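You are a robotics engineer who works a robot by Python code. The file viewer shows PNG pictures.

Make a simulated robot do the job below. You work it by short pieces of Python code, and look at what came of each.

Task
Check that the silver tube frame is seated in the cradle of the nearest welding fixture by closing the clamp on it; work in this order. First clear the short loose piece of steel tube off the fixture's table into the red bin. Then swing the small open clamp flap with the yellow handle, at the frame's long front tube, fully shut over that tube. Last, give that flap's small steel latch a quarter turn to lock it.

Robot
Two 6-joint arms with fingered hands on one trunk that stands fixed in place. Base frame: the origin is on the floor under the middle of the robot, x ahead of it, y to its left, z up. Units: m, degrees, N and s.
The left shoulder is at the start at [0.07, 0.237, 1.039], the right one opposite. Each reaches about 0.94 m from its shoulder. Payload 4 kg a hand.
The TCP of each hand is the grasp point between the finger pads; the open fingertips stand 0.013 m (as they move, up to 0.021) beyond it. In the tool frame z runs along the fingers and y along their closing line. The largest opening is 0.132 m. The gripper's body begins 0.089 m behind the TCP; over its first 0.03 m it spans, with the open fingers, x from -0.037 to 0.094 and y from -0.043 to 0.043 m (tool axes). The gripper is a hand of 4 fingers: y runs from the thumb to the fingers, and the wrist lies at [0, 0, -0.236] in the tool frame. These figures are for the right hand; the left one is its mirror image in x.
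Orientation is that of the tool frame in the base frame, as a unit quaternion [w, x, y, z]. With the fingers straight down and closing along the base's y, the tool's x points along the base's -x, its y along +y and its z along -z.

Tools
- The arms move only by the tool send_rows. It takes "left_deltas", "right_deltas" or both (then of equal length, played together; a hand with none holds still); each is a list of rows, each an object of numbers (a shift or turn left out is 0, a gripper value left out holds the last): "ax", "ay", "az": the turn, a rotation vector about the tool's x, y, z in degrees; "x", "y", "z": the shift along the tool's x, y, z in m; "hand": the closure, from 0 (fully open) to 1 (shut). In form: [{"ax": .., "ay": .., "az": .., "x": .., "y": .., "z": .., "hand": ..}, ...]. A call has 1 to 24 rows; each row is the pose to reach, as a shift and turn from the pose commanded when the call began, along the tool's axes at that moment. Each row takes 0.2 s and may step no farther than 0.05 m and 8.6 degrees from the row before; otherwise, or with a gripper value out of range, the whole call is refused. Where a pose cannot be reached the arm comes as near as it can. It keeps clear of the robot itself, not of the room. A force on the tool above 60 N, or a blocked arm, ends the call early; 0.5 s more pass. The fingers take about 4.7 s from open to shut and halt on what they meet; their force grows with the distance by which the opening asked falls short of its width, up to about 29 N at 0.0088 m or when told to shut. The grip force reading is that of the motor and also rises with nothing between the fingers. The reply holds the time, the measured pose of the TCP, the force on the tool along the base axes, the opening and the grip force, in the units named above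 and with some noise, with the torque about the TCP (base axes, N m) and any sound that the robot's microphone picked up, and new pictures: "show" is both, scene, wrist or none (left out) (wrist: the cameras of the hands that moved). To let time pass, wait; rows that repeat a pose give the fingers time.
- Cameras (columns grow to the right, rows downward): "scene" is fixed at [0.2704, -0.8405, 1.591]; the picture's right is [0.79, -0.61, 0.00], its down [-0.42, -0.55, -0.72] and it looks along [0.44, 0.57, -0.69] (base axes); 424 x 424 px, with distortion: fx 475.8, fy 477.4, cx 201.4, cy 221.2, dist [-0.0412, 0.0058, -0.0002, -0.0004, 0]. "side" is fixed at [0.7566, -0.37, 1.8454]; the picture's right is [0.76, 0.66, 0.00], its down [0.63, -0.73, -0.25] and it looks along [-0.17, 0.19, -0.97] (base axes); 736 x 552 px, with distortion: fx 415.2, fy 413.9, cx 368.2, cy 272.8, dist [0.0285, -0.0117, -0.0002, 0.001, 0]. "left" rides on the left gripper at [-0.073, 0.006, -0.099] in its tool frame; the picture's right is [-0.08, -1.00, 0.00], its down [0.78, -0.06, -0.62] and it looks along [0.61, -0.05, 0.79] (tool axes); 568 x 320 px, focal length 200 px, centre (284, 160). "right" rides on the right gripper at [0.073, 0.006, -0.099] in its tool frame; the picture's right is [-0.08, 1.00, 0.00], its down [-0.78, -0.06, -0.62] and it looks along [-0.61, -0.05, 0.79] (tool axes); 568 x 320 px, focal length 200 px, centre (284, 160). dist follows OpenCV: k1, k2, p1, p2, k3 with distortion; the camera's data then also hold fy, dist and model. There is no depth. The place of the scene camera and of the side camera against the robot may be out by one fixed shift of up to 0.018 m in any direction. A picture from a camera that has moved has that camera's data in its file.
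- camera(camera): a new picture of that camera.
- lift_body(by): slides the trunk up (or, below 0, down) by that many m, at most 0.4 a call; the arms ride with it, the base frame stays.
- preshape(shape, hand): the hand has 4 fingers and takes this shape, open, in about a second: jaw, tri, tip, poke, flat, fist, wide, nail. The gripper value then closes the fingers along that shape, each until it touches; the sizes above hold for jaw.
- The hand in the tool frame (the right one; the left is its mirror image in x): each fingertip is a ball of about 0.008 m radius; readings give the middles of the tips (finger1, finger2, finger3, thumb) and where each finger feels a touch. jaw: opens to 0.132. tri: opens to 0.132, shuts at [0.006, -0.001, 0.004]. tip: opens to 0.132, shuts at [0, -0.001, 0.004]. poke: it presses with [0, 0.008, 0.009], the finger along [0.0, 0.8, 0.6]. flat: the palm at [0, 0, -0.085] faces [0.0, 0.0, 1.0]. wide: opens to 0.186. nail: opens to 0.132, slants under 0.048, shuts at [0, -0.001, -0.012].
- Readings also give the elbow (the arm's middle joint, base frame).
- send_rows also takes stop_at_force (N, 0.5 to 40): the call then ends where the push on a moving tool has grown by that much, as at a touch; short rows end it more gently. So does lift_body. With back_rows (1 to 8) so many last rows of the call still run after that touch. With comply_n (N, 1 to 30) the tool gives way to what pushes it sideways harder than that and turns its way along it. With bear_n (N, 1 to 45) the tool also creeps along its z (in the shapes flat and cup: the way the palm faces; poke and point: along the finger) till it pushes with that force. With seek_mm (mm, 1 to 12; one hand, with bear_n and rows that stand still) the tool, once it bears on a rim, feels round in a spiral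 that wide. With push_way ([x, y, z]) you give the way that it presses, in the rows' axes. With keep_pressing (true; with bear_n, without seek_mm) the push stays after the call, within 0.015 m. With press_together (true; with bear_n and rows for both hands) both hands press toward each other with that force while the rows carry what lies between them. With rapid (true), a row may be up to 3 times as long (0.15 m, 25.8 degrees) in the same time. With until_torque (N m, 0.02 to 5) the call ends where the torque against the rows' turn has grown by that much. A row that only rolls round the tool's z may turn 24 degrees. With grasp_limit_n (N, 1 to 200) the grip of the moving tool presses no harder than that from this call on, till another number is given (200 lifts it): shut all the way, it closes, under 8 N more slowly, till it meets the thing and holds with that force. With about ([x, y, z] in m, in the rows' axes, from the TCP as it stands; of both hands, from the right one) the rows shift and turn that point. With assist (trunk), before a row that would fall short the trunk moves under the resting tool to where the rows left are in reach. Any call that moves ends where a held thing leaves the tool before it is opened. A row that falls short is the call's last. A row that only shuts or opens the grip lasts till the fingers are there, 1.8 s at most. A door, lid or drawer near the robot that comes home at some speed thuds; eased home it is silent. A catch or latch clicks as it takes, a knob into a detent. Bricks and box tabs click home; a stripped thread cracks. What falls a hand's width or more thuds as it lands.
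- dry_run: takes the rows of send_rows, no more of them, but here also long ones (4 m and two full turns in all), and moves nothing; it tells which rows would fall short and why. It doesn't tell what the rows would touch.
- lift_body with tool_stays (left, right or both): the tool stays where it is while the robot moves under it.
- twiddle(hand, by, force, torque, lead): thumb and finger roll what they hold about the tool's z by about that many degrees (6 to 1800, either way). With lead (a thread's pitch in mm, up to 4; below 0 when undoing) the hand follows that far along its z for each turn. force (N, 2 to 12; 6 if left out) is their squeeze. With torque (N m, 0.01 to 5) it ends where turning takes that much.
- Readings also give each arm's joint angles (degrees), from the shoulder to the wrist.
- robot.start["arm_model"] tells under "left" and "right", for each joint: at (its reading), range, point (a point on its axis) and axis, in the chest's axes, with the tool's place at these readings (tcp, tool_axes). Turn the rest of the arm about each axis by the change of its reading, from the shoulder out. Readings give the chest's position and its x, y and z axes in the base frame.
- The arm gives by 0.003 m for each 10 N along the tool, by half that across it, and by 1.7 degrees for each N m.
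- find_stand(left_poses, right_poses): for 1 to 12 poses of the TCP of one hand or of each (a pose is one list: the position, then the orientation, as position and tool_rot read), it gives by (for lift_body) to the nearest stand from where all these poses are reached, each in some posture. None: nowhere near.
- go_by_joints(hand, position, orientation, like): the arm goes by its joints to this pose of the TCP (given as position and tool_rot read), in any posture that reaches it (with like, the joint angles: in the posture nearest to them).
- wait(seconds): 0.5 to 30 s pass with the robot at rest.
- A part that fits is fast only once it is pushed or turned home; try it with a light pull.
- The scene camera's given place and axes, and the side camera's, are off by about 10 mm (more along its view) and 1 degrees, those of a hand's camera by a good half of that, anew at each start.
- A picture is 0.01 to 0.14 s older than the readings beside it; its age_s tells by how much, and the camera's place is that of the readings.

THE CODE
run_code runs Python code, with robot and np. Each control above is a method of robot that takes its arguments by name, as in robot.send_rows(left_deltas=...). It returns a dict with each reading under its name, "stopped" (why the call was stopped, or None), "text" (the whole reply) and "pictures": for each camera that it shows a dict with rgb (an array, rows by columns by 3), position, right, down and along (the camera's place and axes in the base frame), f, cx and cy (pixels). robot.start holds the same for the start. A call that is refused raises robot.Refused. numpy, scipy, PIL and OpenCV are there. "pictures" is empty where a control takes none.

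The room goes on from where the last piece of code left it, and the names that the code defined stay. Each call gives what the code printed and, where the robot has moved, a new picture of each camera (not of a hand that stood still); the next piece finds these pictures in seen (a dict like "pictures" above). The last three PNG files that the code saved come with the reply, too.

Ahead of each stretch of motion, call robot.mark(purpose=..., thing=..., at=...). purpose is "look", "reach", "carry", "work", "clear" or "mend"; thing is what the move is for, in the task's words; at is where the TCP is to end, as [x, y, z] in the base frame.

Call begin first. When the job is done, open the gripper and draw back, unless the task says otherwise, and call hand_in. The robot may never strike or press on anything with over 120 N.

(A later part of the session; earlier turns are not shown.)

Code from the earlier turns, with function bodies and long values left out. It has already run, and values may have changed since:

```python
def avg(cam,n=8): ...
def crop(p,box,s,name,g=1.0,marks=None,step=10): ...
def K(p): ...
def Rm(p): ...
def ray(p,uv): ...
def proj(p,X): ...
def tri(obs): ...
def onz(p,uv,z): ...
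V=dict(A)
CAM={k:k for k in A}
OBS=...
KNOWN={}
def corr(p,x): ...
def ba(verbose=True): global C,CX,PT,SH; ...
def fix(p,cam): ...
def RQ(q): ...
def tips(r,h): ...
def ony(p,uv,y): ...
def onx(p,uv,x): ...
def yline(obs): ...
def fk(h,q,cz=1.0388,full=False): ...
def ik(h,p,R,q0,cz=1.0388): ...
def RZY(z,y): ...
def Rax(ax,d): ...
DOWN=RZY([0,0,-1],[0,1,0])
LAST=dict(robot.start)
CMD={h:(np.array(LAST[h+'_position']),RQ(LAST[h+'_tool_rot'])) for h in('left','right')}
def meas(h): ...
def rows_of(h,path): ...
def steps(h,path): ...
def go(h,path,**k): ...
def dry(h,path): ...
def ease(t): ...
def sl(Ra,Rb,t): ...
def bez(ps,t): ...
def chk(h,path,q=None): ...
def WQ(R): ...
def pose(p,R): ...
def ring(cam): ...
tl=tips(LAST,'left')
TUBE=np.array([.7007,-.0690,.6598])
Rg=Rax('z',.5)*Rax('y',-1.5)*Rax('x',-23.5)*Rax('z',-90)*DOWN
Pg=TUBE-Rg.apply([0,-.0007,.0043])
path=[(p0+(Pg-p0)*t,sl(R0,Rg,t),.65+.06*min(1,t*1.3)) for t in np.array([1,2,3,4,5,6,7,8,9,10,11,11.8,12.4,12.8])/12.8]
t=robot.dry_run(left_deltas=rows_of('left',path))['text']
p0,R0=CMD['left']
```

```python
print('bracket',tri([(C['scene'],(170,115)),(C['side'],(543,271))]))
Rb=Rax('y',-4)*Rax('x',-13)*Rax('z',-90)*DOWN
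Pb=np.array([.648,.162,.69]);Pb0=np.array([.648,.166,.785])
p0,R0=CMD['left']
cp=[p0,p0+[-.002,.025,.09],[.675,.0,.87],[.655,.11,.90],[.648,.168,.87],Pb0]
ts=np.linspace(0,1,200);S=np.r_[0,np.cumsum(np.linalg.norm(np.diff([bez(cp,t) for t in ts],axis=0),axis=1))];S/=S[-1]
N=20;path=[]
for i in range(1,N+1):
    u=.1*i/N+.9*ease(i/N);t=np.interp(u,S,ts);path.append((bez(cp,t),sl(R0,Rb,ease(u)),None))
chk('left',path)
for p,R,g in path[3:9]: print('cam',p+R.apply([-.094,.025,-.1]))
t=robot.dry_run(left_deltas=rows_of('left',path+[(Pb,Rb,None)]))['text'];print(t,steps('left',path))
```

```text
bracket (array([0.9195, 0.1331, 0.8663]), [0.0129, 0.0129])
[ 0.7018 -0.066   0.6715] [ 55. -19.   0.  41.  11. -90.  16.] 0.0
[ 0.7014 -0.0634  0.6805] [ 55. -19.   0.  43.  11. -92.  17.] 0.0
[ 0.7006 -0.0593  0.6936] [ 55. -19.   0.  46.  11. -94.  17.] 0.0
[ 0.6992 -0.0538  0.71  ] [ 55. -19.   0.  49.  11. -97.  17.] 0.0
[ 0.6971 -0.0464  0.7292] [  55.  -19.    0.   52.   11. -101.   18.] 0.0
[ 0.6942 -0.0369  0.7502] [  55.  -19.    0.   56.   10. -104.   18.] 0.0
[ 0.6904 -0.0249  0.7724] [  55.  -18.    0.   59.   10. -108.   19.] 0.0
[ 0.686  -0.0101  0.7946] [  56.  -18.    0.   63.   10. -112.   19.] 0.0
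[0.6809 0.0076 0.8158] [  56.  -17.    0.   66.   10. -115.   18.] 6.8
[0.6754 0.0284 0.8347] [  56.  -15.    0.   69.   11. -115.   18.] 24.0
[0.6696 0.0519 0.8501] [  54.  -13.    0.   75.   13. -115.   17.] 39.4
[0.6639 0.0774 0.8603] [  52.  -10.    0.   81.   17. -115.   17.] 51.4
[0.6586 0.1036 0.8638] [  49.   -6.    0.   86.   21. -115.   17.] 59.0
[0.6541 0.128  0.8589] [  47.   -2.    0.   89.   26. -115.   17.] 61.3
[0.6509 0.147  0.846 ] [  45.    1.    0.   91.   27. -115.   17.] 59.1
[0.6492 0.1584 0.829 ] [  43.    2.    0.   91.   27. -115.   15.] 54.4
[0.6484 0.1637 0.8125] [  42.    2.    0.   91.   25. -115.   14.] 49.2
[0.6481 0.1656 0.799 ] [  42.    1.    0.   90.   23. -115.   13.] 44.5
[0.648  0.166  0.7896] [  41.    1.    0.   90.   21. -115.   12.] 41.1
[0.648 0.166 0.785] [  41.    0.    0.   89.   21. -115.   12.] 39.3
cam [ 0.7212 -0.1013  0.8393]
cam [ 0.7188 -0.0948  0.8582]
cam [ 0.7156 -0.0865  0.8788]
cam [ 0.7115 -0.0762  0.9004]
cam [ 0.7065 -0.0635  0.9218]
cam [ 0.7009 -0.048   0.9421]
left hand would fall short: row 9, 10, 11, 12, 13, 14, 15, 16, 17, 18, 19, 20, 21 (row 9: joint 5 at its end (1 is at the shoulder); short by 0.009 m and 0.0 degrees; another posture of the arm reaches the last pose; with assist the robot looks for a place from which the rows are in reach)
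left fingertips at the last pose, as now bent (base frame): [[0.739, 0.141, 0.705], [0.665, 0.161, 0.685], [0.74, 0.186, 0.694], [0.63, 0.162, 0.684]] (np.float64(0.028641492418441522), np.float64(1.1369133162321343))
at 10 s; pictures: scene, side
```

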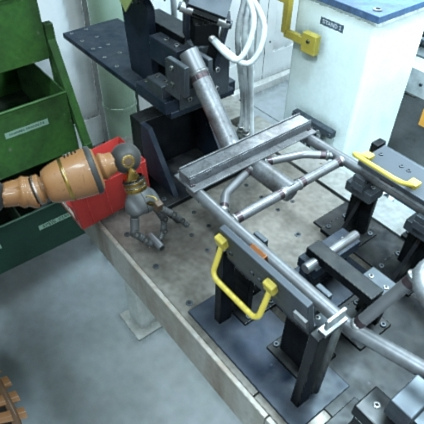

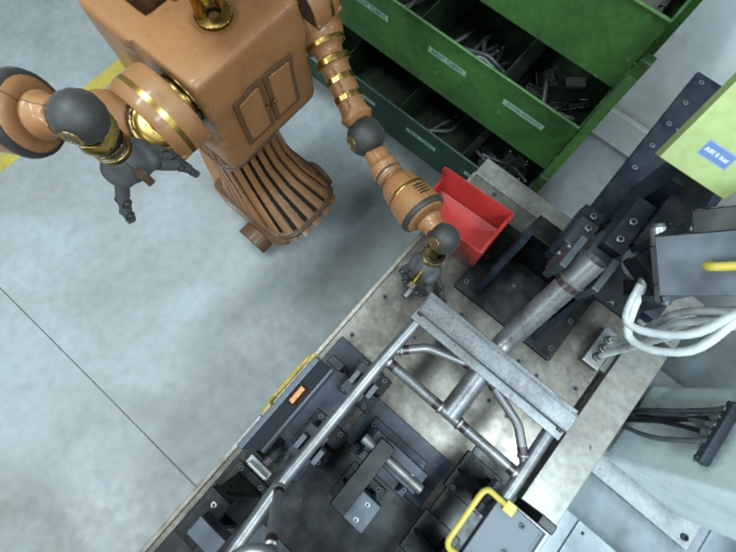

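```python
for cz in(1.039,1.10,1.14,1.18):
  for P_ in([.665,.09,.835],[.648,.166,.785],[.648,.162,.69]):
    out=[]
    for ph in(4,10,16,22,30,38):
        R=Rax('y',-ph)*Rax('x',-13)*Rax('z',-90)*DOWN
        q,e=ik('left',np.array(P_),R,[45,0,0,80,15,-100,12],cz);T,_,pp=fk('left',q,cz,True)
        a=(pp[5]-pp[4]);a/=np.linalg.norm(a);v=np.array([.557,.2424,.775])-pp[5]
        out.append((ph,int(q[5]),round(e),round(float(np.linalg.norm(np.cross(v,a))),3)))
    print(cz,P_,out)
HG=np.array([.697,-.457,.885]);BAR=np.array([.6365,-.457,.876])
for cz in(1.039,1.10,1.14,1.18):
  for a0 in(20,10,0):
    q=[30,30,0,100,0,0,0];out=[]
    for sw in(0,35,70,105):
        Rs=Rax('y',sw);R=Rs*Rax('y',-a0)*RZY([1,0,0],[0,0,1]);q,e=ik('right',HG+Rs.apply(BAR-HG),R,q,cz);out.append((q.round().astype(int).tolist(),round(e)))
    print(cz,a0,out)
```

```text
1.039 [0.665, 0.09, 0.835] [(4, -114, 45, 0.168), (10, -114, 33, 0.179), (16, -114, 19, 0.188), (22, -114, 5, 0.195), (30, -110, 0, 0.205), (38, -103, 0, 0.214)]
1.039 [0.648, 0.166, 0.785] [(4, -114, 39, 0.128), (10, -114, 26, 0.135), (16, -114, 13, 0.143), (22, -114, 0, 0.151), (30, -108, 0, 0.159), (38, -100, 0, 0.167)]
1.039 [0.648, 0.162, 0.69] [(4, -114, 0, 0.093), (10, -111, 0, 0.098), (16, -106, 0, 0.103), (22, -102, 0, 0.107), (30, -94, 0, 0.111), (38, -86, 0, 0.112)]
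1.1 [0.665, 0.09, 0.835] [(4, -114, 21, 0.198), (10, -114, 8, 0.204), (16, -113, 0, 0.21), (22, -109, 0, 0.216), (30, -102, 0, 0.224), (38, -94, 0, 0.231)]
1.1 [0.648, 0.166, 0.785] [(4, -114, 14, 0.157), (10, -114, 1, 0.163), (16, -111, 0, 0.167), (22, -106, 0, 0.172), (30, -99, 0, 0.178), (38, -91, 0, 0.182)]
1.1 [0.648, 0.162, 0.69] [(4, -106, 0, 0.111), (10, -102, 0, 0.113), (16, -98, 0, 0.115), (22, -93, 0, 0.117), (30, -85, 0, 0.117), (38, -76, 0, 0.112)]
1.14 [0.665, 0.09, 0.835] [(4, -114, 2, 0.219), (10, -112, 0, 0.221), (16, -108, 0, 0.225), (22, -104, 0, 0.23), (30, -97, 0, 0.236), (38, -89, 0, 0.24)]
1.14 [0.648, 0.166, 0.785] [(4, -113, 0, 0.176), (10, -110, 0, 0.179), (16, -106, 0, 0.182), (22, -101, 0, 0.185), (30, -93, 0, 0.189), (38, -85, 0, 0.19)]
1.14 [0.648, 0.162, 0.69] [(4, -100, 0, 0.123), (10, -97, 0, 0.123), (16, -92, 0, 0.123), (22, -87, 0, 0.123), (30, -79, 0, 0.119), (38, -70, 0, 0.111)]
1.18 [0.665, 0.09, 0.835] [(4, -110, 0, 0.236), (10, -107, 0, 0.237), (16, -103, 0, 0.24), (22, -99, 0, 0.243), (30, -92, 0, 0.247), (38, -83, 0, 0.248)]
1.18 [0.648, 0.166, 0.785] [(4, -108, 0, 0.192), (10, -104, 0, 0.193), (16, -100, 0, 0.195), (22, -95, 0, 0.197), (30, -88, 0, 0.198), (38, -79, 0, 0.195)]
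1.18 [0.648, 0.162, 0.69] [(4, -94, 0, 0.133), (10, -91, 0, 0.132), (16, -86, 0, 0.13), (22, -81, 0, 0.127), (30, -73, 0, 0.12), (38, -64, 0, 0.108)]
1.039 20 [([-6, 47, 0, 105, 79, 19, -35], 0), ([-22, 106, 0, 118, 164, 31, -60], 6), ([-24, 139, 0, 99, 124, -20, 16], 0), ([-37, 147, 0, 73, 164, -51, -16], 61)]
1.039 10 [([-9, 56, 0, 111, -58, -18, 111], 0), ([8, 71, 0, 117, 44, -48, 34], 0), ([53, 35, 0, 90, 35, -113, 0], 0), ([97, 18, 0, 10, -4, -111, -19], 2)]
1.039 0 [([-10, 65, 0, 115, -25, -23, 88], 0), ([-18, 120, 0, 113, 47, -21, 76], 0), ([-32, 147, 0, 83, 155, -42, -8], 13), ([-39, 147, 0, 68, 164, -63, -16], 104)]
1.1 20 [([-6, 39, 0, 97, 51, 21, -13], 0), ([-5, 66, 0, 115, 19, -31, 50], 0), ([36, 42, 0, 100, 42, -93, 7], 0), ([75, 21, 0, 43, 8, -115, -17], 13)]
1.1 10 [([-9, 46, 0, 104, 94, 13, -49], 0), ([-32, 115, 0, 114, 164, 28, -50], 6), ([-34, 144, 0, 92, 141, -24, 3], 0), ([-43, 147, 0, 72, 164, -51, -16], 77)]
1.1 0 [([-10, 53, 0, 109, -31, -16, 83], 0), ([12, 59, 0, 112, 46, -61, 22], 0), ([51, 31, 0, 84, 30, -115, -4], 3), ([91, 18, 0, 10, -5, -111, -19], 19)]
1.14 20 [([-5, 35, 0, 91, 36, 24, -1], 0), ([-6, 59, 0, 112, 17, -28, 44], 0), ([31, 42, 0, 100, 41, -88, 7], 0), ([66, 22, 0, 52, 12, -115, -15], 3)]
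1.14 10 [([-8, 41, 0, 99, 67, 13, -27], 0), ([0, 60, 0, 113, 34, -41, 31], 0), ([39, 36, 0, 93, 37, -101, 2], 0), ([78, 19, 0, 30, 2, -114, -18], 0)]
1.14 0 [([-10, 47, 0, 105, -40, -11, 86], 0), ([8, 56, 0, 111, 43, -57, 21], 0), ([47, 31, 0, 84, 30, -112, -3], 0), ([88, 18, 0, 10, -4, -108, -19], 17)]
1.18 20 [([-4, 31, 0, 84, 26, 29, 6], 0), ([-6, 53, 0, 109, 17, -25, 37], 0), ([26, 41, 0, 99, 40, -83, 6], 0), ([62, 22, 0, 54, 13, -112, -14], 0)]
1.18 10 [([-7, 36, 0, 93, 42, 15, -6], 0), ([-2, 54, 0, 110, 31, -38, 27], 0), ([35, 36, 0, 92, 36, -97, 1], 0), ([74, 19, 0, 31, 4, -111, -18], 0)]
1.18 0 [([-9, 41, 0, 99, -64, -6, 105], 0), ([-44, 127, 0, 109, -17, -25, 143], 0), ([-46, 147, 0, 85, -25, 27, 172], 7), ([-56, 147, 0, 62, -4, 58, 156], 93)]
at 10 s; pictures: none, as the robot has not moved
```

```python
robot.mark(purpose='carry',thing='short loose piece of steel tube',at=[float(v) for v in Pb])
r=robot.lift_body(by=.12);LAST.update(r);print(r['text'])
CMD['left']=meas('left');CMD['right']=meas('right')
p0,R0=CMD['left']
Rb=Rax('y',-6)*Rax('x',-13)*Rax('z',-90)*DOWN
cp=[p0,p0+[-.008,.04,.05],[.665,.06,.875],[.648,.168,.875],Pb0]
def curve(cp,N,Ra,Rb,g=None,lin=.1,rt=None):
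    ts=np.linspace(0,1,200);S=np.r_[0,np.cumsum(np.linalg.norm(np.diff([bez(cp,t) for t in ts],axis=0),axis=1))];S/=S[-1];path=[]
    for i in range(1,N+1):
        u=lin*i/N+(1-lin)*ease(i/N);t=np.interp(u,S,ts);path.append((bez(cp,t),sl(Ra,Rb,u if rt is None else rt(i/N)),g(i) if callable(g) else g))
    return path
path=curve(cp,15,R0,Rb)
chk('left',path);dry('left',path+[(Pb,Rb,None)])
```

```text
time_s: 12.5
left_position: [0.7026, -0.0657, 0.7851]
left_tool_rot: [0.151, 0.692, 0.694, -0.133]
left_contact_force: [-0.5, 0.4, -0.6]
left_torque: [0.01, 0.0, 0.01]
left_grip_width: 0.0169
left_grip_force: 11.8
left_shape: tip
left_fingertips: [[-0.0228, 0.0785, 0.0038], [0.0001, 0.0155, 0.0048], [0.0236, 0.0776, 0.0038], [0.0003, -0.0171, 0.0026]]
left_touch: [-, [-0.0003, 0.011, 0.0055], -, [0.0002, -0.01, 0.0039]]
left_joint angles: [54.9, -19.2, 0.0, 41.0, 11.1, -89.5, 16.1]
left_elbow: [0.3646, 0.1181, 0.9895]
right_position: [0.2213, -0.3419, 1.193]
right_tool_rot: [0.0, 0.0, 1.0, 0.0]
right_contact_force: [0.8, 0.7, -1.0]
right_torque: [-0.03, 0.0, 0.02]
right_grip_width: 0.1318
right_grip_force: 0.1
right_shape: jaw
right_fingertips: [[0.0233, 0.0744, 0.0054], [-0.0003, 0.0738, 0.0048], [-0.0226, 0.0739, 0.0052], [0.0008, -0.0746, 0.0043]]
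right_joint angles: [43.6, 131.0, 0.0, 134.9, -33.6, 98.8, 122.6]
right_elbow: [-0.0695, -0.5079, 1.3465]
trunk travel left (down, up): [-0.642, 0.298]
chest position: [0.0012, 0.0004, 1.1581]
chest axes: [[1.0, -0.0002, -0.0007], [0.0002, 1.0, 0.0003], [0.0007, -0.0003, 1.0]]
[ 0.7019 -0.0623  0.7892] [ 55. -19.   0.  42.  11. -90.  16.] 0.0
[ 0.7001 -0.0544  0.7976] [ 54. -19.   0.  45.  10. -93.  16.] 0.0
[ 0.6969 -0.042   0.8086] [ 53. -18.   0.  50.  10. -96.  16.] 0.0
[ 0.6925 -0.0252  0.8207] [  51.  -18.    0.   55.    9. -100.   16.] 0.0
[ 0.6869 -0.0044  0.8325] [  50.  -17.    0.   61.    9. -104.   15.] 0.0
[0.6806 0.0197 0.8428] [  48.  -15.    0.   66.    9. -108.   14.] 0.0
[0.6739 0.0462 0.8506] [  47.  -13.    0.   71.    9. -111.   13.] 0.0
[0.6672 0.0739 0.8548] [  45.  -11.    0.   75.   10. -114.   12.] 0.0
[0.6609 0.1015 0.8543] [  44.   -8.    0.   78.   11. -115.   11.] 3.6
[0.6555 0.1271 0.8479] [  42.   -6.    0.   81.   13. -115.    9.] 6.2
[0.6515 0.1474 0.835 ] [  40.   -4.    0.   82.   13. -115.    8.] 3.7
[0.6492 0.1597 0.818 ] [  39.   -3.    0.   82.   13. -114.    7.] 0.0
[0.6483 0.1648 0.802 ] [  37.   -2.    0.   82.   13. -112.    6.] 0.0
[0.648  0.166  0.7904] [  36.   -2.    0.   81.   12. -111.    6.] 0.0
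[0.648 0.166 0.785] [  36.   -2.    0.   81.   12. -110.    5.] 0.0
(np.float64(0.0950841732361386), np.float64(1.0753473272346958)) left hand would fall short: row 10, 11 (row 10: joint 5 at its end (1 is at the shoulder); short by 0.028 m and 1.0 degrees; another posture of the arm reaches the last pose; with assist the robot looks for a place from which the rows are in reach)
left fingertips at the last pose, as now bent (base frame): [[0.725, 0.138, 0.7], [0.664, 0.16, 0.687], [0.726, 0.183, 0.689], [0.631, 0.16, 0.685]]
at 13 s; pictures: scene, right, left, side
```

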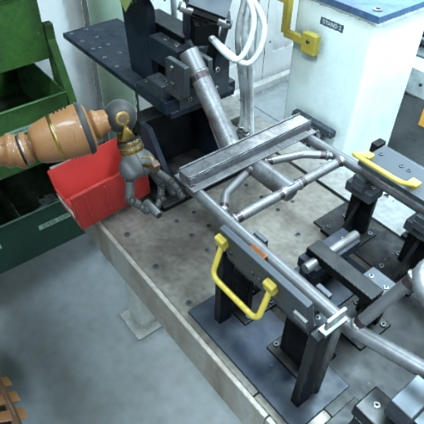

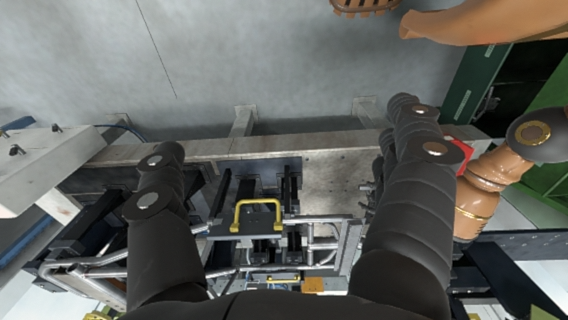

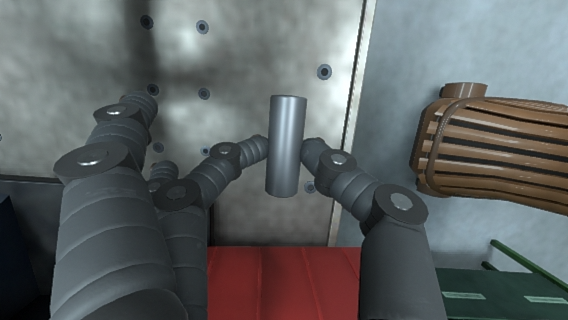

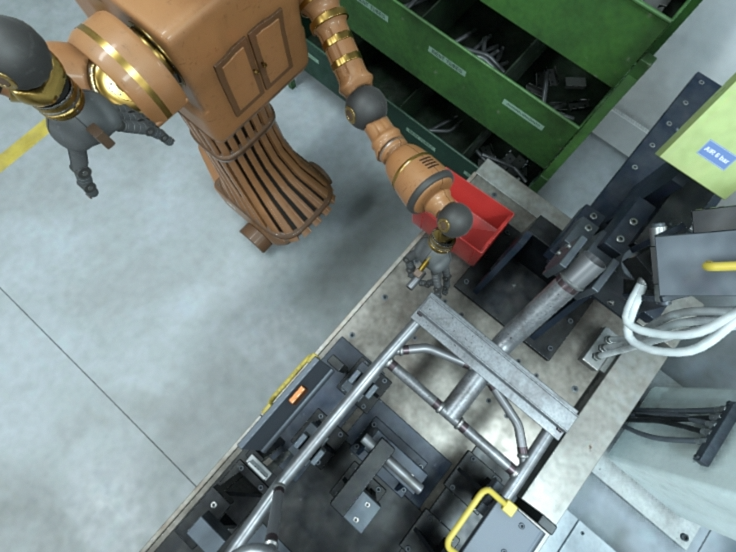

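```python
V['right2']=avg('right');CAM['right2']='right'
Rb=Rax('y',-11)*Rax('x',-13)*Rax('z',-90)*DOWN
Pb=np.array([.660,.162,.69]);Pb0=np.array([.658,.166,.775])
cp=[p0,p0+[-.008,.04,.05],[.672,.06,.86],[.658,.168,.86],Pb0]
path=curve(cp,15,R0,Rb)
t=robot.dry_run(left_deltas=rows_of('left',path+[(Pb,Rb,None)]))['text'];print(t);chk('left',path)
if 'fall short' not in t:
    robot.mark(purpose='carry',thing='short loose piece of steel tube',at=[float(v) for v in Pb])
    r=go('left',path)
```

```text
every row is in reach
left fingertips at the last pose, as now bent (base frame): [[0.736, 0.138, 0.706], [0.677, 0.16, 0.688], [0.738, 0.183, 0.696], [0.644, 0.16, 0.684]]
[ 0.7019 -0.0623  0.7891] [ 55. -19.   0.  42.  11. -90.  16.] 0.0
[ 0.7003 -0.0545  0.7971] [ 54. -19.   0.  46.  10. -93.  16.] 0.0
[ 0.6975 -0.042   0.8074] [ 52. -19.   0.  51.   9. -96.  16.] 0.0
[ 0.6937 -0.0249  0.8183] [  50.  -18.    0.   56.    9. -100.   15.] 0.0
[ 0.689  -0.0037  0.8283] [  49.  -17.    0.   62.    8. -103.   14.] 0.0
[0.6839 0.0207 0.8365] [  47.  -15.    0.   67.    8. -106.   13.] 0.0
[0.6785 0.0472 0.842 ] [  45.  -13.    0.   72.    9. -109.   12.] 0.0
[0.6732 0.0747 0.8442] [  44.  -11.    0.   76.    9. -111.   10.] 0.0
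[0.6684 0.1018 0.8423] [  42.   -9.    0.   79.   10. -112.    9.] 0.0
[0.6641 0.1267 0.8354] [  40.   -6.    0.   82.   11. -112.    8.] 0.0
[0.6609 0.1468 0.8231] [  38.   -4.    0.   83.   12. -111.    7.] 0.0
[0.659  0.1593 0.807 ] [  37.   -3.    0.   83.   12. -109.    6.] 0.0
[0.6582 0.1647 0.7915] [  35.   -2.    0.   83.   12. -107.    5.] 0.0
[0.658  0.166  0.7803] [  34.   -2.    0.   83.   12. -106.    4.] 0.0
[0.658 0.166 0.775] [  34.   -2.    0.   83.   11. -105.    4.] 0.0
time_s: 16.1
left_position: [0.6562, 0.1652, 0.7745]
left_tool_rot: [0.149, 0.706, 0.693, -0.013]
left_contact_force: [0.3, -0.3, -1.1]
left_torque: [-0.01, 0.03, 0.01]
left_grip_width: 0.0169
left_grip_force: 12.1
left_shape: tip
left_fingertips: [[-0.0227, 0.0769, 0.0036], [0.0001, 0.0155, 0.0048], [0.0236, 0.0775, 0.0042], [0.0003, -0.0171, 0.0026]]
left_touch: [-, [-0.0002, 0.0108, 0.005], -, [0.0002, -0.0099, 0.0035]]
left_joint angles: [33.2, -2.2, 0.0, 83.1, 11.6, -104.8, 4.1]
left_elbow: [0.2914, 0.2226, 0.8784]
right_position: [0.2215, -0.3422, 1.193]
right_tool_rot: [0.0, 0.0, 1.0, 0.0]
right_contact_force: [-0.5, 0.4, -0.6]
right_torque: [-0.03, 0.02, 0.03]
right_grip_width: 0.1318
right_grip_force: 0.1
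right_shape: jaw
right_fingertips: [[0.0233, 0.0744, 0.0054], [-0.0003, 0.0738, 0.0048], [-0.0226, 0.0739, 0.0052], [0.0008, -0.0746, 0.0043]]
right_joint angles: [43.6, 131.3, 0.0, 134.8, -33.4, 98.7, 122.4]
right_elbow: [-0.0699, -0.5064, 1.3539]
left joints allow a turn about the tool's z of: [170.0, -160.0]
trunk travel left (down, up): [-0.642, 0.298]
chest position: [0.0008, 0.0007, 1.1581]
chest axes: [[1.0, -0.0002, -0.0003], [0.0002, 1.0, 0.0001], [0.0003, -0.0001, 1.0]]
stopped None err [-0.0018 -0.0008 -0.0005] [-0.2278 -0.0797  0.1798]
at 16 s; pictures: scene, left, side
```

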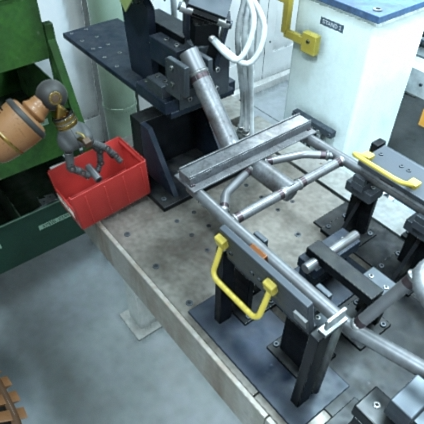

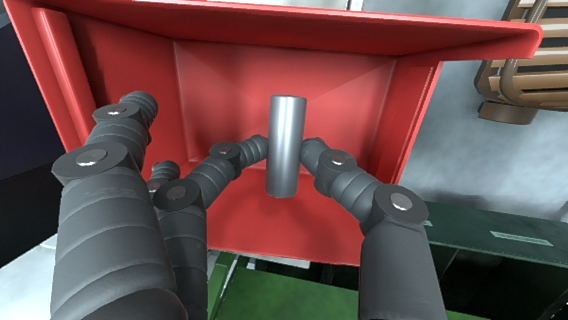

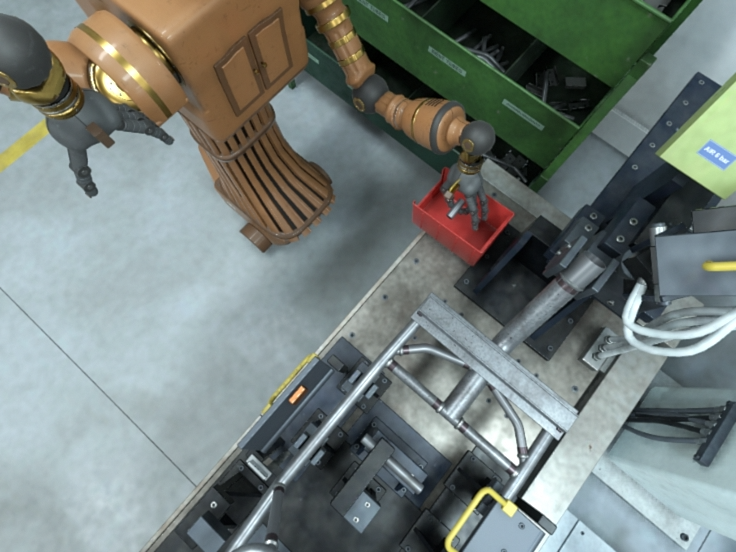

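```python
L3=fix(avg('left'),'left');S3=fix(avg('side'),'side');Sc3=fix(avg('scene'),'scene')
crop(L3,(0,0,568,320),2,'a.png',.9,step=20)
crop(S3,(400,130,530,280),8,'b.png',.8)
for uv in[(175,40),(397,60)]: print('floor -y',[ony(L3,uv,y) for y in(.100,.105)],onz(L3,uv,.66))
print('floor back +y',tri([(L3,(186,163)),(S3,(496,229))]))
print('floor front +y',tri([(L3,(368,177)),(C['left'],(163.5,78.5))]))
print('rim +y',onz(L3,(210,249),.787),onz(L3,(358,266),.776),'rim -y',onz(L3,(200,3),.786),onz(L3,(500,23),.774),onz(L3,(538,32),.773))
p,R=meas('left');m=[p+R.apply([x,0,z]) for x in(-.094,-.04,.04) for z in(-.089,-.119,-.15)]
crop(Sc3,(30,70,160,230),7,'c.png',.8,proj(Sc3,m))
```

```text
floor -y [array([0.8235, 0.1   , 0.6273]), array([0.7738, 0.105 , 0.6974])] [0.8003 0.1023 0.66  ]
floor -y [array([0.5461, 0.1   , 0.5706]), array([0.572 , 0.105 , 0.6561])] [0.5731 0.1052 0.66  ]
floor back +y (array([0.7811, 0.2266, 0.6963]), [0.0026, 0.0026])
floor front +y (array([0.6003, 0.1871, 0.7485]), [0.0032, 0.0032])
rim +y [0.7045 0.2464 0.787 ] [0.5949 0.2461 0.776 ] rim -y [0.6967 0.0967 0.786 ] [0.5727 0.0959 0.774 ] [0.5572 0.098  0.773 ]
at 16 s; pictures: a.png, b.png, c.png
```

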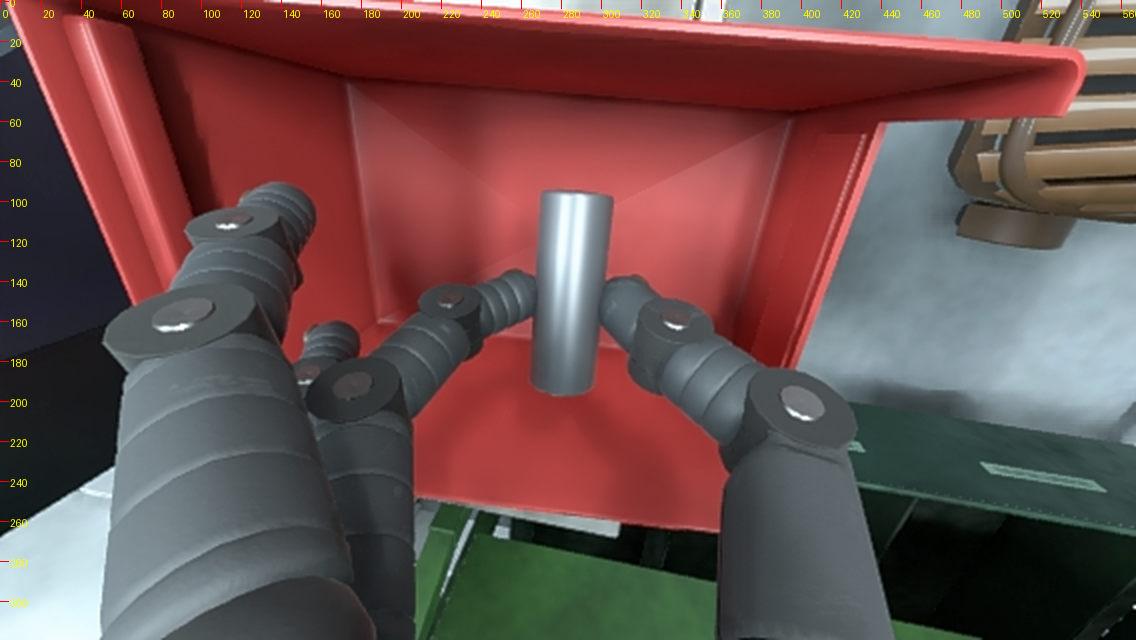

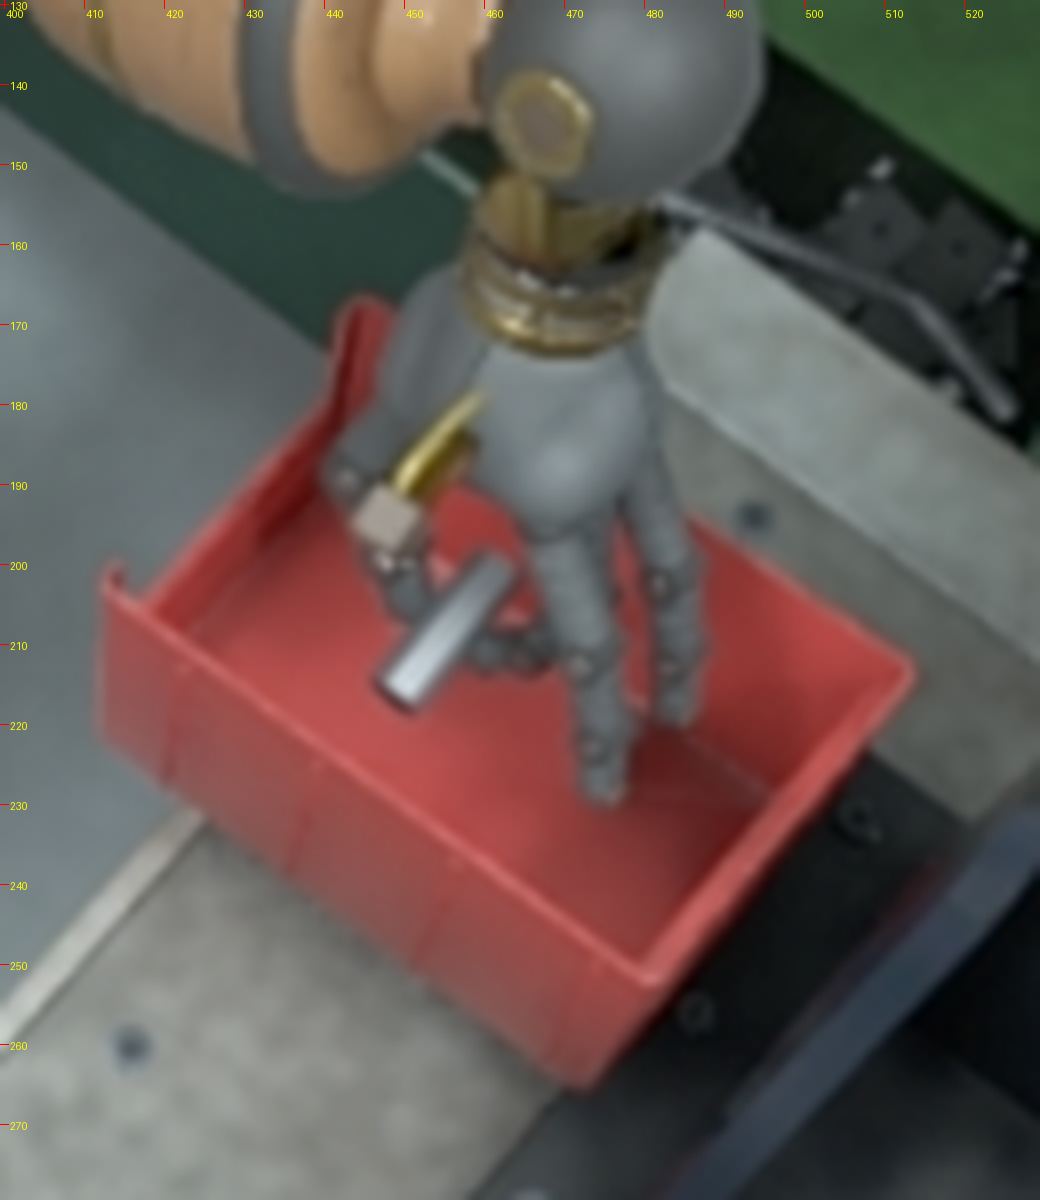

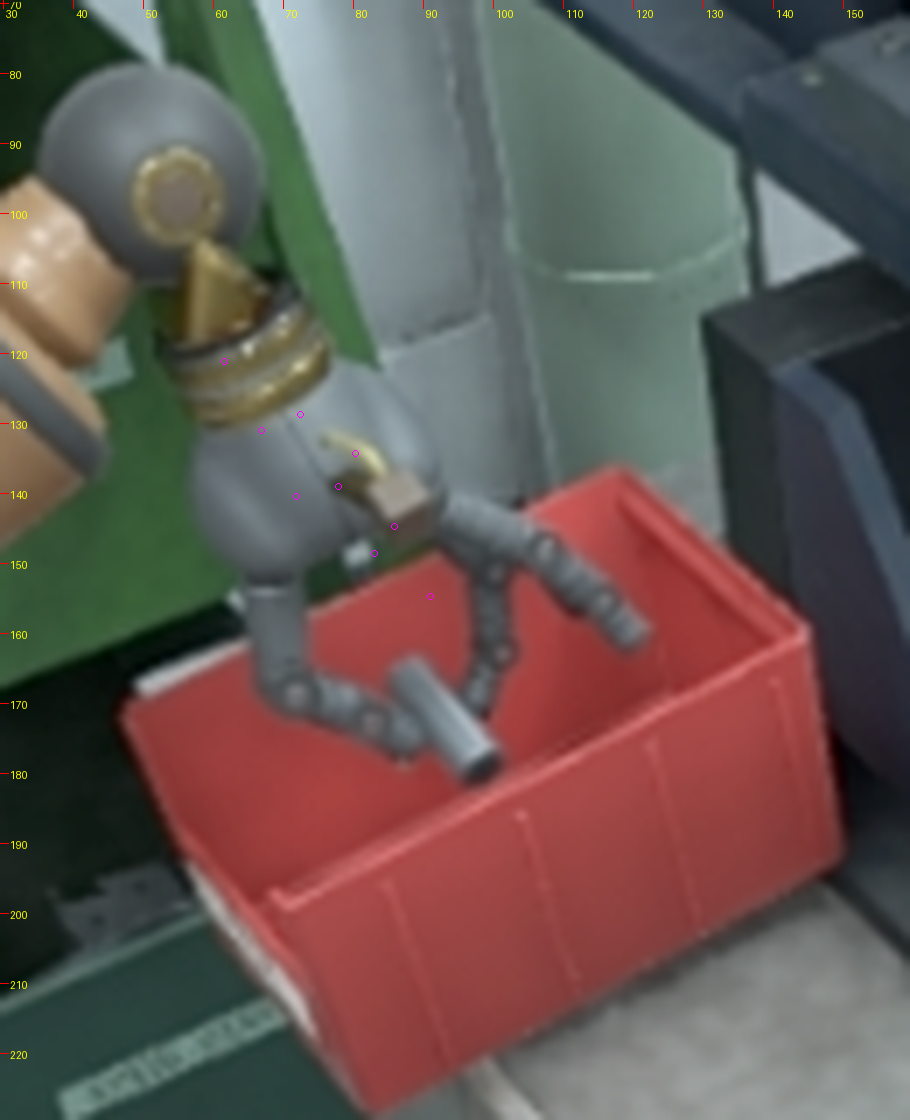

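```python
p0,R0=CMD['left'];Pb=np.array([.664,.165,.683])
path=[(p0+(Pb-p0)*t,R0,None) for t in np.arange(1,19)/18]
robot.mark(purpose='carry',thing='short loose piece of steel tube',at=[float(v) for v in Pb])
r=go('left',path,stop_at_force=2)
```

```text
time_s: 20.1
left_position: [0.6644, 0.1644, 0.6818]
left_tool_rot: [0.149, 0.706, 0.693, -0.014]
left_contact_force: [-0.5, 0.5, -1.2]
left_torque: [0.03, 0.01, 0.01]
left_grip_width: 0.0169
left_grip_force: 5.5
left_shape: tip
left_fingertips: [[-0.0228, 0.0789, 0.0032], [0.0001, 0.0155, 0.0048], [0.0233, 0.0788, 0.0026], [0.0, -0.0188, 0.0039]]
left_touch: [-, [0.0001, 0.0109, 0.0052], -, [0.0005, -0.0113, 0.0038]]
left_joint angles: [30.6, -2.2, 0.0, 71.5, 11.2, -90.9, 1.2]
left_elbow: [0.2806, 0.2197, 0.8663]
right_position: [0.2216, -0.3422, 1.193]
right_tool_rot: [0.0, 0.0, 1.0, 0.0]
right_contact_force: [0.5, 0.4, 0.0]
right_torque: [-0.01, 0.03, -0.02]
right_grip_width: 0.1318
right_grip_force: 0.1
right_shape: jaw
right_fingertips: [[0.0233, 0.0744, 0.0054], [-0.0003, 0.0738, 0.0048], [-0.0226, 0.0739, 0.0052], [0.0008, -0.0746, 0.0043]]
right_joint angles: [43.6, 131.2, 0.0, 134.8, -33.4, 98.8, 122.5]
right_elbow: [-0.0699, -0.5064, 1.3539]
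left joints allow a turn about the tool's z of: [170.0, -170.0]
trunk travel left (down, up): [-0.642, 0.298]
chest position: [0.001, 0.0008, 1.1581]
chest axes: [[1.0, 0.0001, -0.0003], [-0.0001, 1.0, 0.0], [0.0003, 0.0, 1.0]]
stopped None err [ 0.0004 -0.0006 -0.0012] [-0.307   0.0012  0.1629]
at 20 s; pictures: scene, left, side
```

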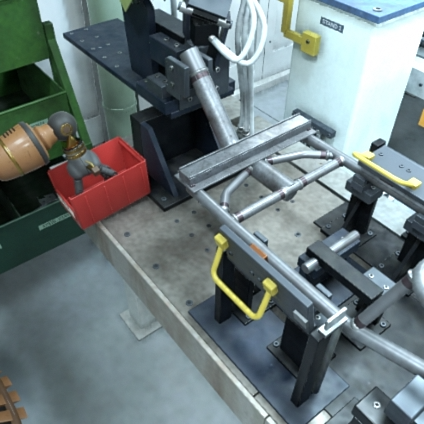

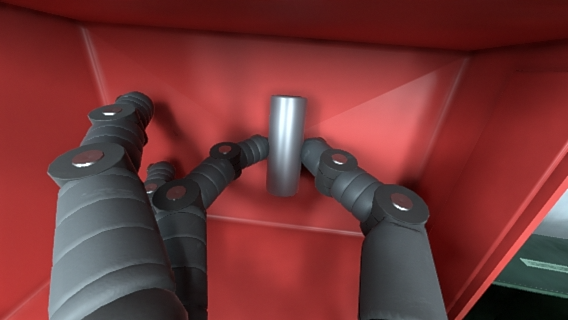

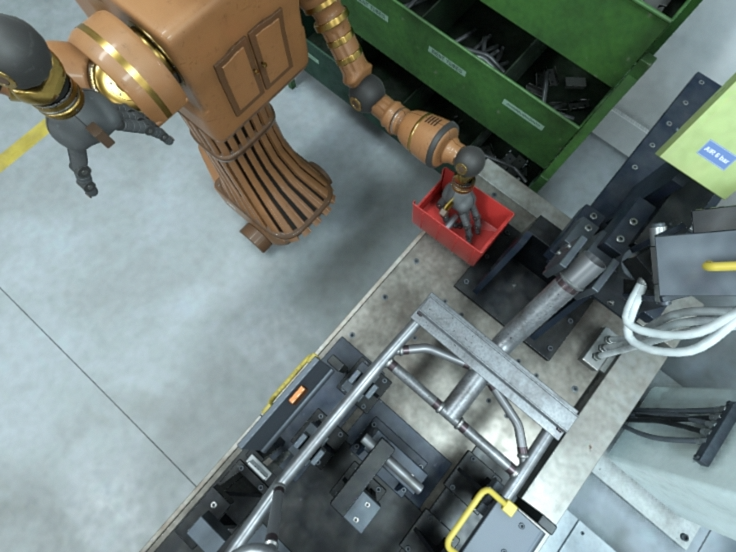

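```python
L4=fix(avg('left',4),'left')
print(tri([(L3,(397,59)),(L4,(470,54))]),tri([(L3,(173.5,40)),(L4,(81,24))]))
print(meas('left')[0]+meas('left')[1].apply([0,0,.0045]))
```

```text
(array([0.5722, 0.1036, 0.656 ]), [0.0006, 0.0006]) (array([0.7944, 0.1031, 0.6707]), [0.0, 0.0])
[0.6652 0.1634 0.6775]
at 20 s; pictures: none, as the robot has not moved
```

```python
p0,R0=CMD['left']
Pl=np.array([.55,.18,.89]);Rl=Rax('y',-32)*Rax('x',-8)*Rax('z',-90)*DOWN
path=[(p0,R0,.73)]+curve([p0,[.652,.168,.78],[.64,.172,.87],Pl],13,R0,Rl,g=.73)
t=robot.dry_run(left_deltas=rows_of('left',path))['text'];print(t,steps('left',path));chk('left',path)
if 'fall short' not in t:
    robot.mark(purpose='clear',thing='short loose piece of steel tube',at=[float(v) for v in Pl])
    r=go('left',path)
```

```text
every row is in reach
left fingertips at the last pose, as now bent (base frame): [[0.616, 0.157, 0.932], [0.565, 0.18, 0.894], [0.62, 0.203, 0.927], [0.536, 0.18, 0.877]] (np.float64(0.028392144569284426), np.float64(2.4026393882593737))
[0.664 0.165 0.683] [ 31.  -2.   0.  72.  11. -91.   1.] 0.0
[0.6633 0.1652 0.6888] [ 30.  -2.   0.  73.  11. -92.   1.] 0.0
[0.6617 0.1656 0.7014] [ 30.  -2.   0.  76.  10. -93.   1.] 0.0
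[0.6593 0.1662 0.7196] [ 29.  -3.   0.  80.  10. -95.   2.] 0.0
[0.6558 0.167  0.7421] [ 28.  -3.   0.  85.   9. -97.   2.] 0.0
[0.6509 0.1681 0.7675] [  27.   -3.    0.   90.    8. -100.    2.] 0.0
[0.6439 0.1694 0.7944] [  27.   -4.    0.   96.    7. -102.    2.] 0.0
[0.6338 0.171  0.8209] [  26.   -4.    0.  102.    6. -105.    2.] 0.0
[0.62   0.1728 0.8448] [  25.   -5.    0.  108.    5. -108.    2.] 0.0
[0.6028 0.1748 0.864 ] [  23.   -6.    0.  114.    4. -110.    1.] 0.0
[0.5843 0.1768 0.8771] [  22.   -6.    0.  119.    3. -112.    0.] 0.0
[0.5677 0.1784 0.8848] [  20.   -7.    0.  123.    2. -113.   -1.] 0.0
[0.5556 0.1795 0.8886] [  18.   -8.    0.  127.    1. -113.   -2.] 0.0
[0.55 0.18 0.89] [  17.   -8.    0.  128.    0. -113.   -2.] 0.0
time_s: 24.2
left_position: [0.5482, 0.1796, 0.89]
left_tool_rot: [0.243, 0.692, 0.664, 0.145]
left_contact_force: [-0.4, -0.3, 0.6]
left_torque: [-0.02, -0.02, 0.02]
left_grip_width: 0.0343
left_grip_force: 0.0
left_shape: tip
left_fingertips: [[-0.0233, 0.1013, -0.0108], [-0.0004, 0.0259, 0.0055], [0.0232, 0.1015, -0.012], [0.0, -0.0281, 0.0039]]
left_joint angles: [16.8, -7.4, 0.0, 128.2, 1.3, -113.1, -1.5]
left_elbow: [0.2028, 0.1911, 0.8298]
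right_position: [0.2213, -0.3424, 1.1929]
right_tool_rot: [0.0, 0.0, 1.0, 0.0]
right_contact_force: [0.4, 0.7, 0.6]
right_torque: [0.03, -0.02, 0.0]
right_grip_width: 0.1318
right_grip_force: 0.0
right_shape: jaw
right_fingertips: [[0.0233, 0.0744, 0.0054], [-0.0003, 0.0738, 0.0048], [-0.0226, 0.0739, 0.0052], [0.0008, -0.0746, 0.0043]]
right_joint angles: [43.6, 131.2, 0.0, 134.8, -33.4, 98.8, 122.5]
right_elbow: [-0.0699, -0.5064, 1.3539]
left joints allow a turn about the tool's z of: [170.0, -170.0]
trunk travel left (down, up): [-0.642, 0.298]
chest position: [0.0007, 0.0006, 1.1581]
chest axes: [[1.0, 0.0001, -0.0001], [-0.0001, 1.0, 0.0002], [0.0001, -0.0002, 1.0]]
stopped None err [-0.0018 -0.0004  0.    ] [-0.2277  0.0648 -0.1383]
at 24 s; pictures: scene, left, side
```

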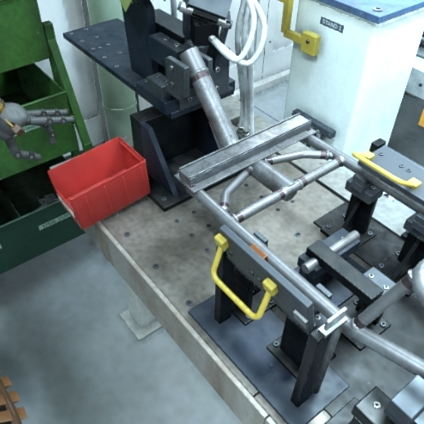

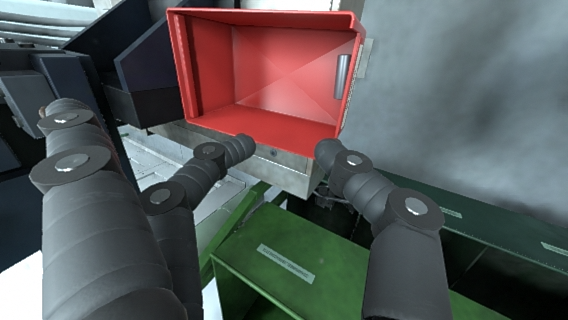

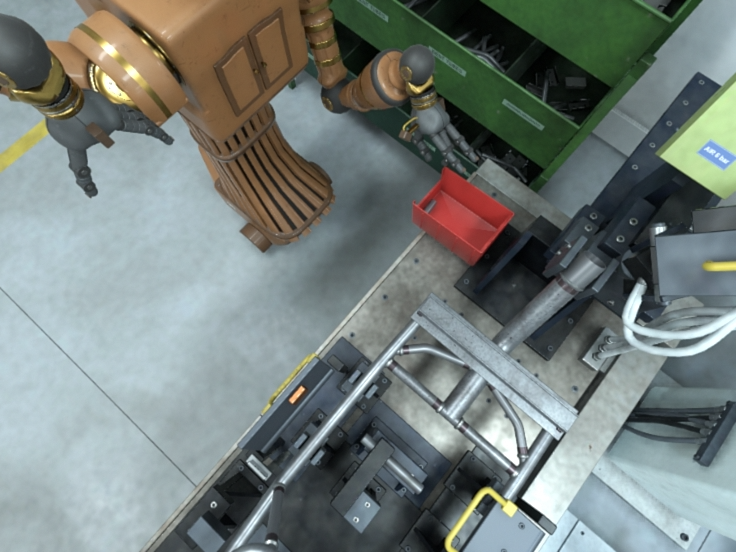

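```python
C['right2']=fix(V['right2'],'right')
print('bar',yline([(C['scene'],(220,283.3)),(C['scene'],(245,308)),(C['right'],(240,234.7)),(C['right'],(265,233.7)),(C['side'],(290,376)),(C['side'],(280,387.5))]))
crop(C['right2'],(170,150,330,270),8,'a.png',.7,proj(C['right2'],[PT[n] for n in('fl_pf','fl_pb','fl_mf','fl_mb','la_mp','la_mm','la_pm','h3','blue')]+[BAR,HG]))
cz=LAST['chest position'][2];qr0=np.array(LAST['right_joint angles'])
FWD=RZY([1,0,0],[0,0,1])
for a0,a1 in((10,85),(15,88),(20,90)):
    q=[-8,50,0,108,-20,-20,70];print(a0,a1)
    R=Rax('y',a0)*FWD;q,e=ik('right',BAR-R.apply([0,0,.07]),R,q,cz);print(' pre',q.round(),round(e))
    for sw in range(0,106,15):
        Rs=Rax('y',sw);R=Rax('y',a0+(a1-a0)*sw/105)*FWD;q,e=ik('right',HG+Rs.apply(BAR-HG)-R.apply([0,0,.003]),R,q,cz);print(' ',sw,q.round(),round(e))
R=Rax('y',15)*FWD;P1=BAR-R.apply([0,0,.07]);q1,e=ik('right',P1,R,[-8,50,0,108,-20,-20,70],cz)
for t in np.linspace(0,1,11):
    T,RR,pp=fk('right',qr0+(q1-qr0)*t,cz,True);print(T,RR.apply([0,0,1]),pp[3])
```

```text
bar (array([0.6364, 0.8762]), array([ 0.001 ,  0.0012, -0.0008, -0.0006, -0.0007, -0.0005]))
10 85
 pre [-33.  78.   0. 118. -47. -32. 119.] 0
  0 [-10.  50.   0. 107.   1. -18.  49.] 0
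  15 [ -6.  57.   0. 111.  23. -32.  36.] 0
  30 [  2.  57.   0. 112.  39. -49.  24.] 0
  45 [ 15.  51.   0. 108.  44. -69.  15.] 0
  60 [ 29.  42.   0. 100.  42. -89.   7.] 0
  75 [  41.   34.    0.   89.   34. -104.   -1.] 0
  90 [  52.   27.    0.   74.   23. -112.   -8.] 0
  105 [  64.   22.    0.   54.   12. -115.  -14.] 0
15 88
 pre [-37.  90.   0. 120. -40. -38. 124.] 5
  0 [-58. 127.   0. 109. -41. -56. 162.] 0
  15 [-46. 123.   0. 112. -30. -37. 149.] 0
  30 [-39. 124.   0. 111.  -7. -23. 131.] 0
  45 [-37. 132.   0. 106.  36. -12.  96.] 0
  60 [-39. 140.   0.  97. 120. -13.  21.] 0
  75 [-43. 147.   0.  86. 152. -27.  -6.] 3
  90 [-46. 147.   0.  78. 164. -37. -17.] 30
  105 [-47. 147.   0.  75. 164. -41. -17.] 61
20 90
 pre [-33.  90.   0. 121. -25. -36. 111.] 11
  0 [-54. 126.   0. 110. -38. -48. 158.] 0
  15 [-44. 123.   0. 111. -23. -31. 144.] 0
  30 [-38. 127.   0. 109.   4. -18. 123.] 0
  45 [-37. 134.   0. 104.  62. -10.  73.] 0
  60 [-39. 142.   0.  95. 132. -17.  11.] 0
  75 [-43. 147.   0.  85. 155. -30.  -9.] 8
  90 [-46. 147.   0.  77. 164. -39. -17.] 35
  105 [-47. 147.   0.  75. 164. -43. -17.] 65
[ 0.2202 -0.3416  1.1927] [-0.0001  0.0009 -1.    ] [-0.0706 -0.5062  1.3509]
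[ 0.2819 -0.309   1.1742] [ 0.0783  0.1894 -0.9788] [-0.0305 -0.5225  1.3524]
[ 0.34   -0.2779  1.1578] [ 0.1553  0.3718 -0.9152] [ 0.0075 -0.5373  1.3459]
[ 0.3954 -0.2533  1.1426] [ 0.2417  0.5271 -0.8147] [ 0.0419 -0.5505  1.3319]
[ 0.4485 -0.2393  1.1265] [ 0.3452  0.6367 -0.6895] [ 0.071  -0.5621  1.3115]
[ 0.4983 -0.2393  1.1065] [ 0.468   0.6863 -0.5567] [ 0.0939 -0.572   1.2861]
[ 0.5424 -0.2551  1.0796] [ 0.6044  0.6676 -0.4348] [ 0.1095 -0.5802  1.2571]
[ 0.5767 -0.2869  1.0438] [ 0.7414  0.5792 -0.3389] [ 0.1174 -0.5867  1.2262]
[ 0.5962 -0.3331  0.9987] [ 0.8605  0.427  -0.2779] [ 0.1173 -0.5913  1.1952]
[ 0.5958 -0.3907  0.9467] [ 0.9418  0.2236 -0.251 ] [ 0.1095 -0.5941  1.1657]
[ 0.5717 -0.4554  0.892 ] [ 0.9686 -0.0133 -0.2481] [ 0.0946 -0.595   1.1396]
at 24 s; pictures: a.png
```

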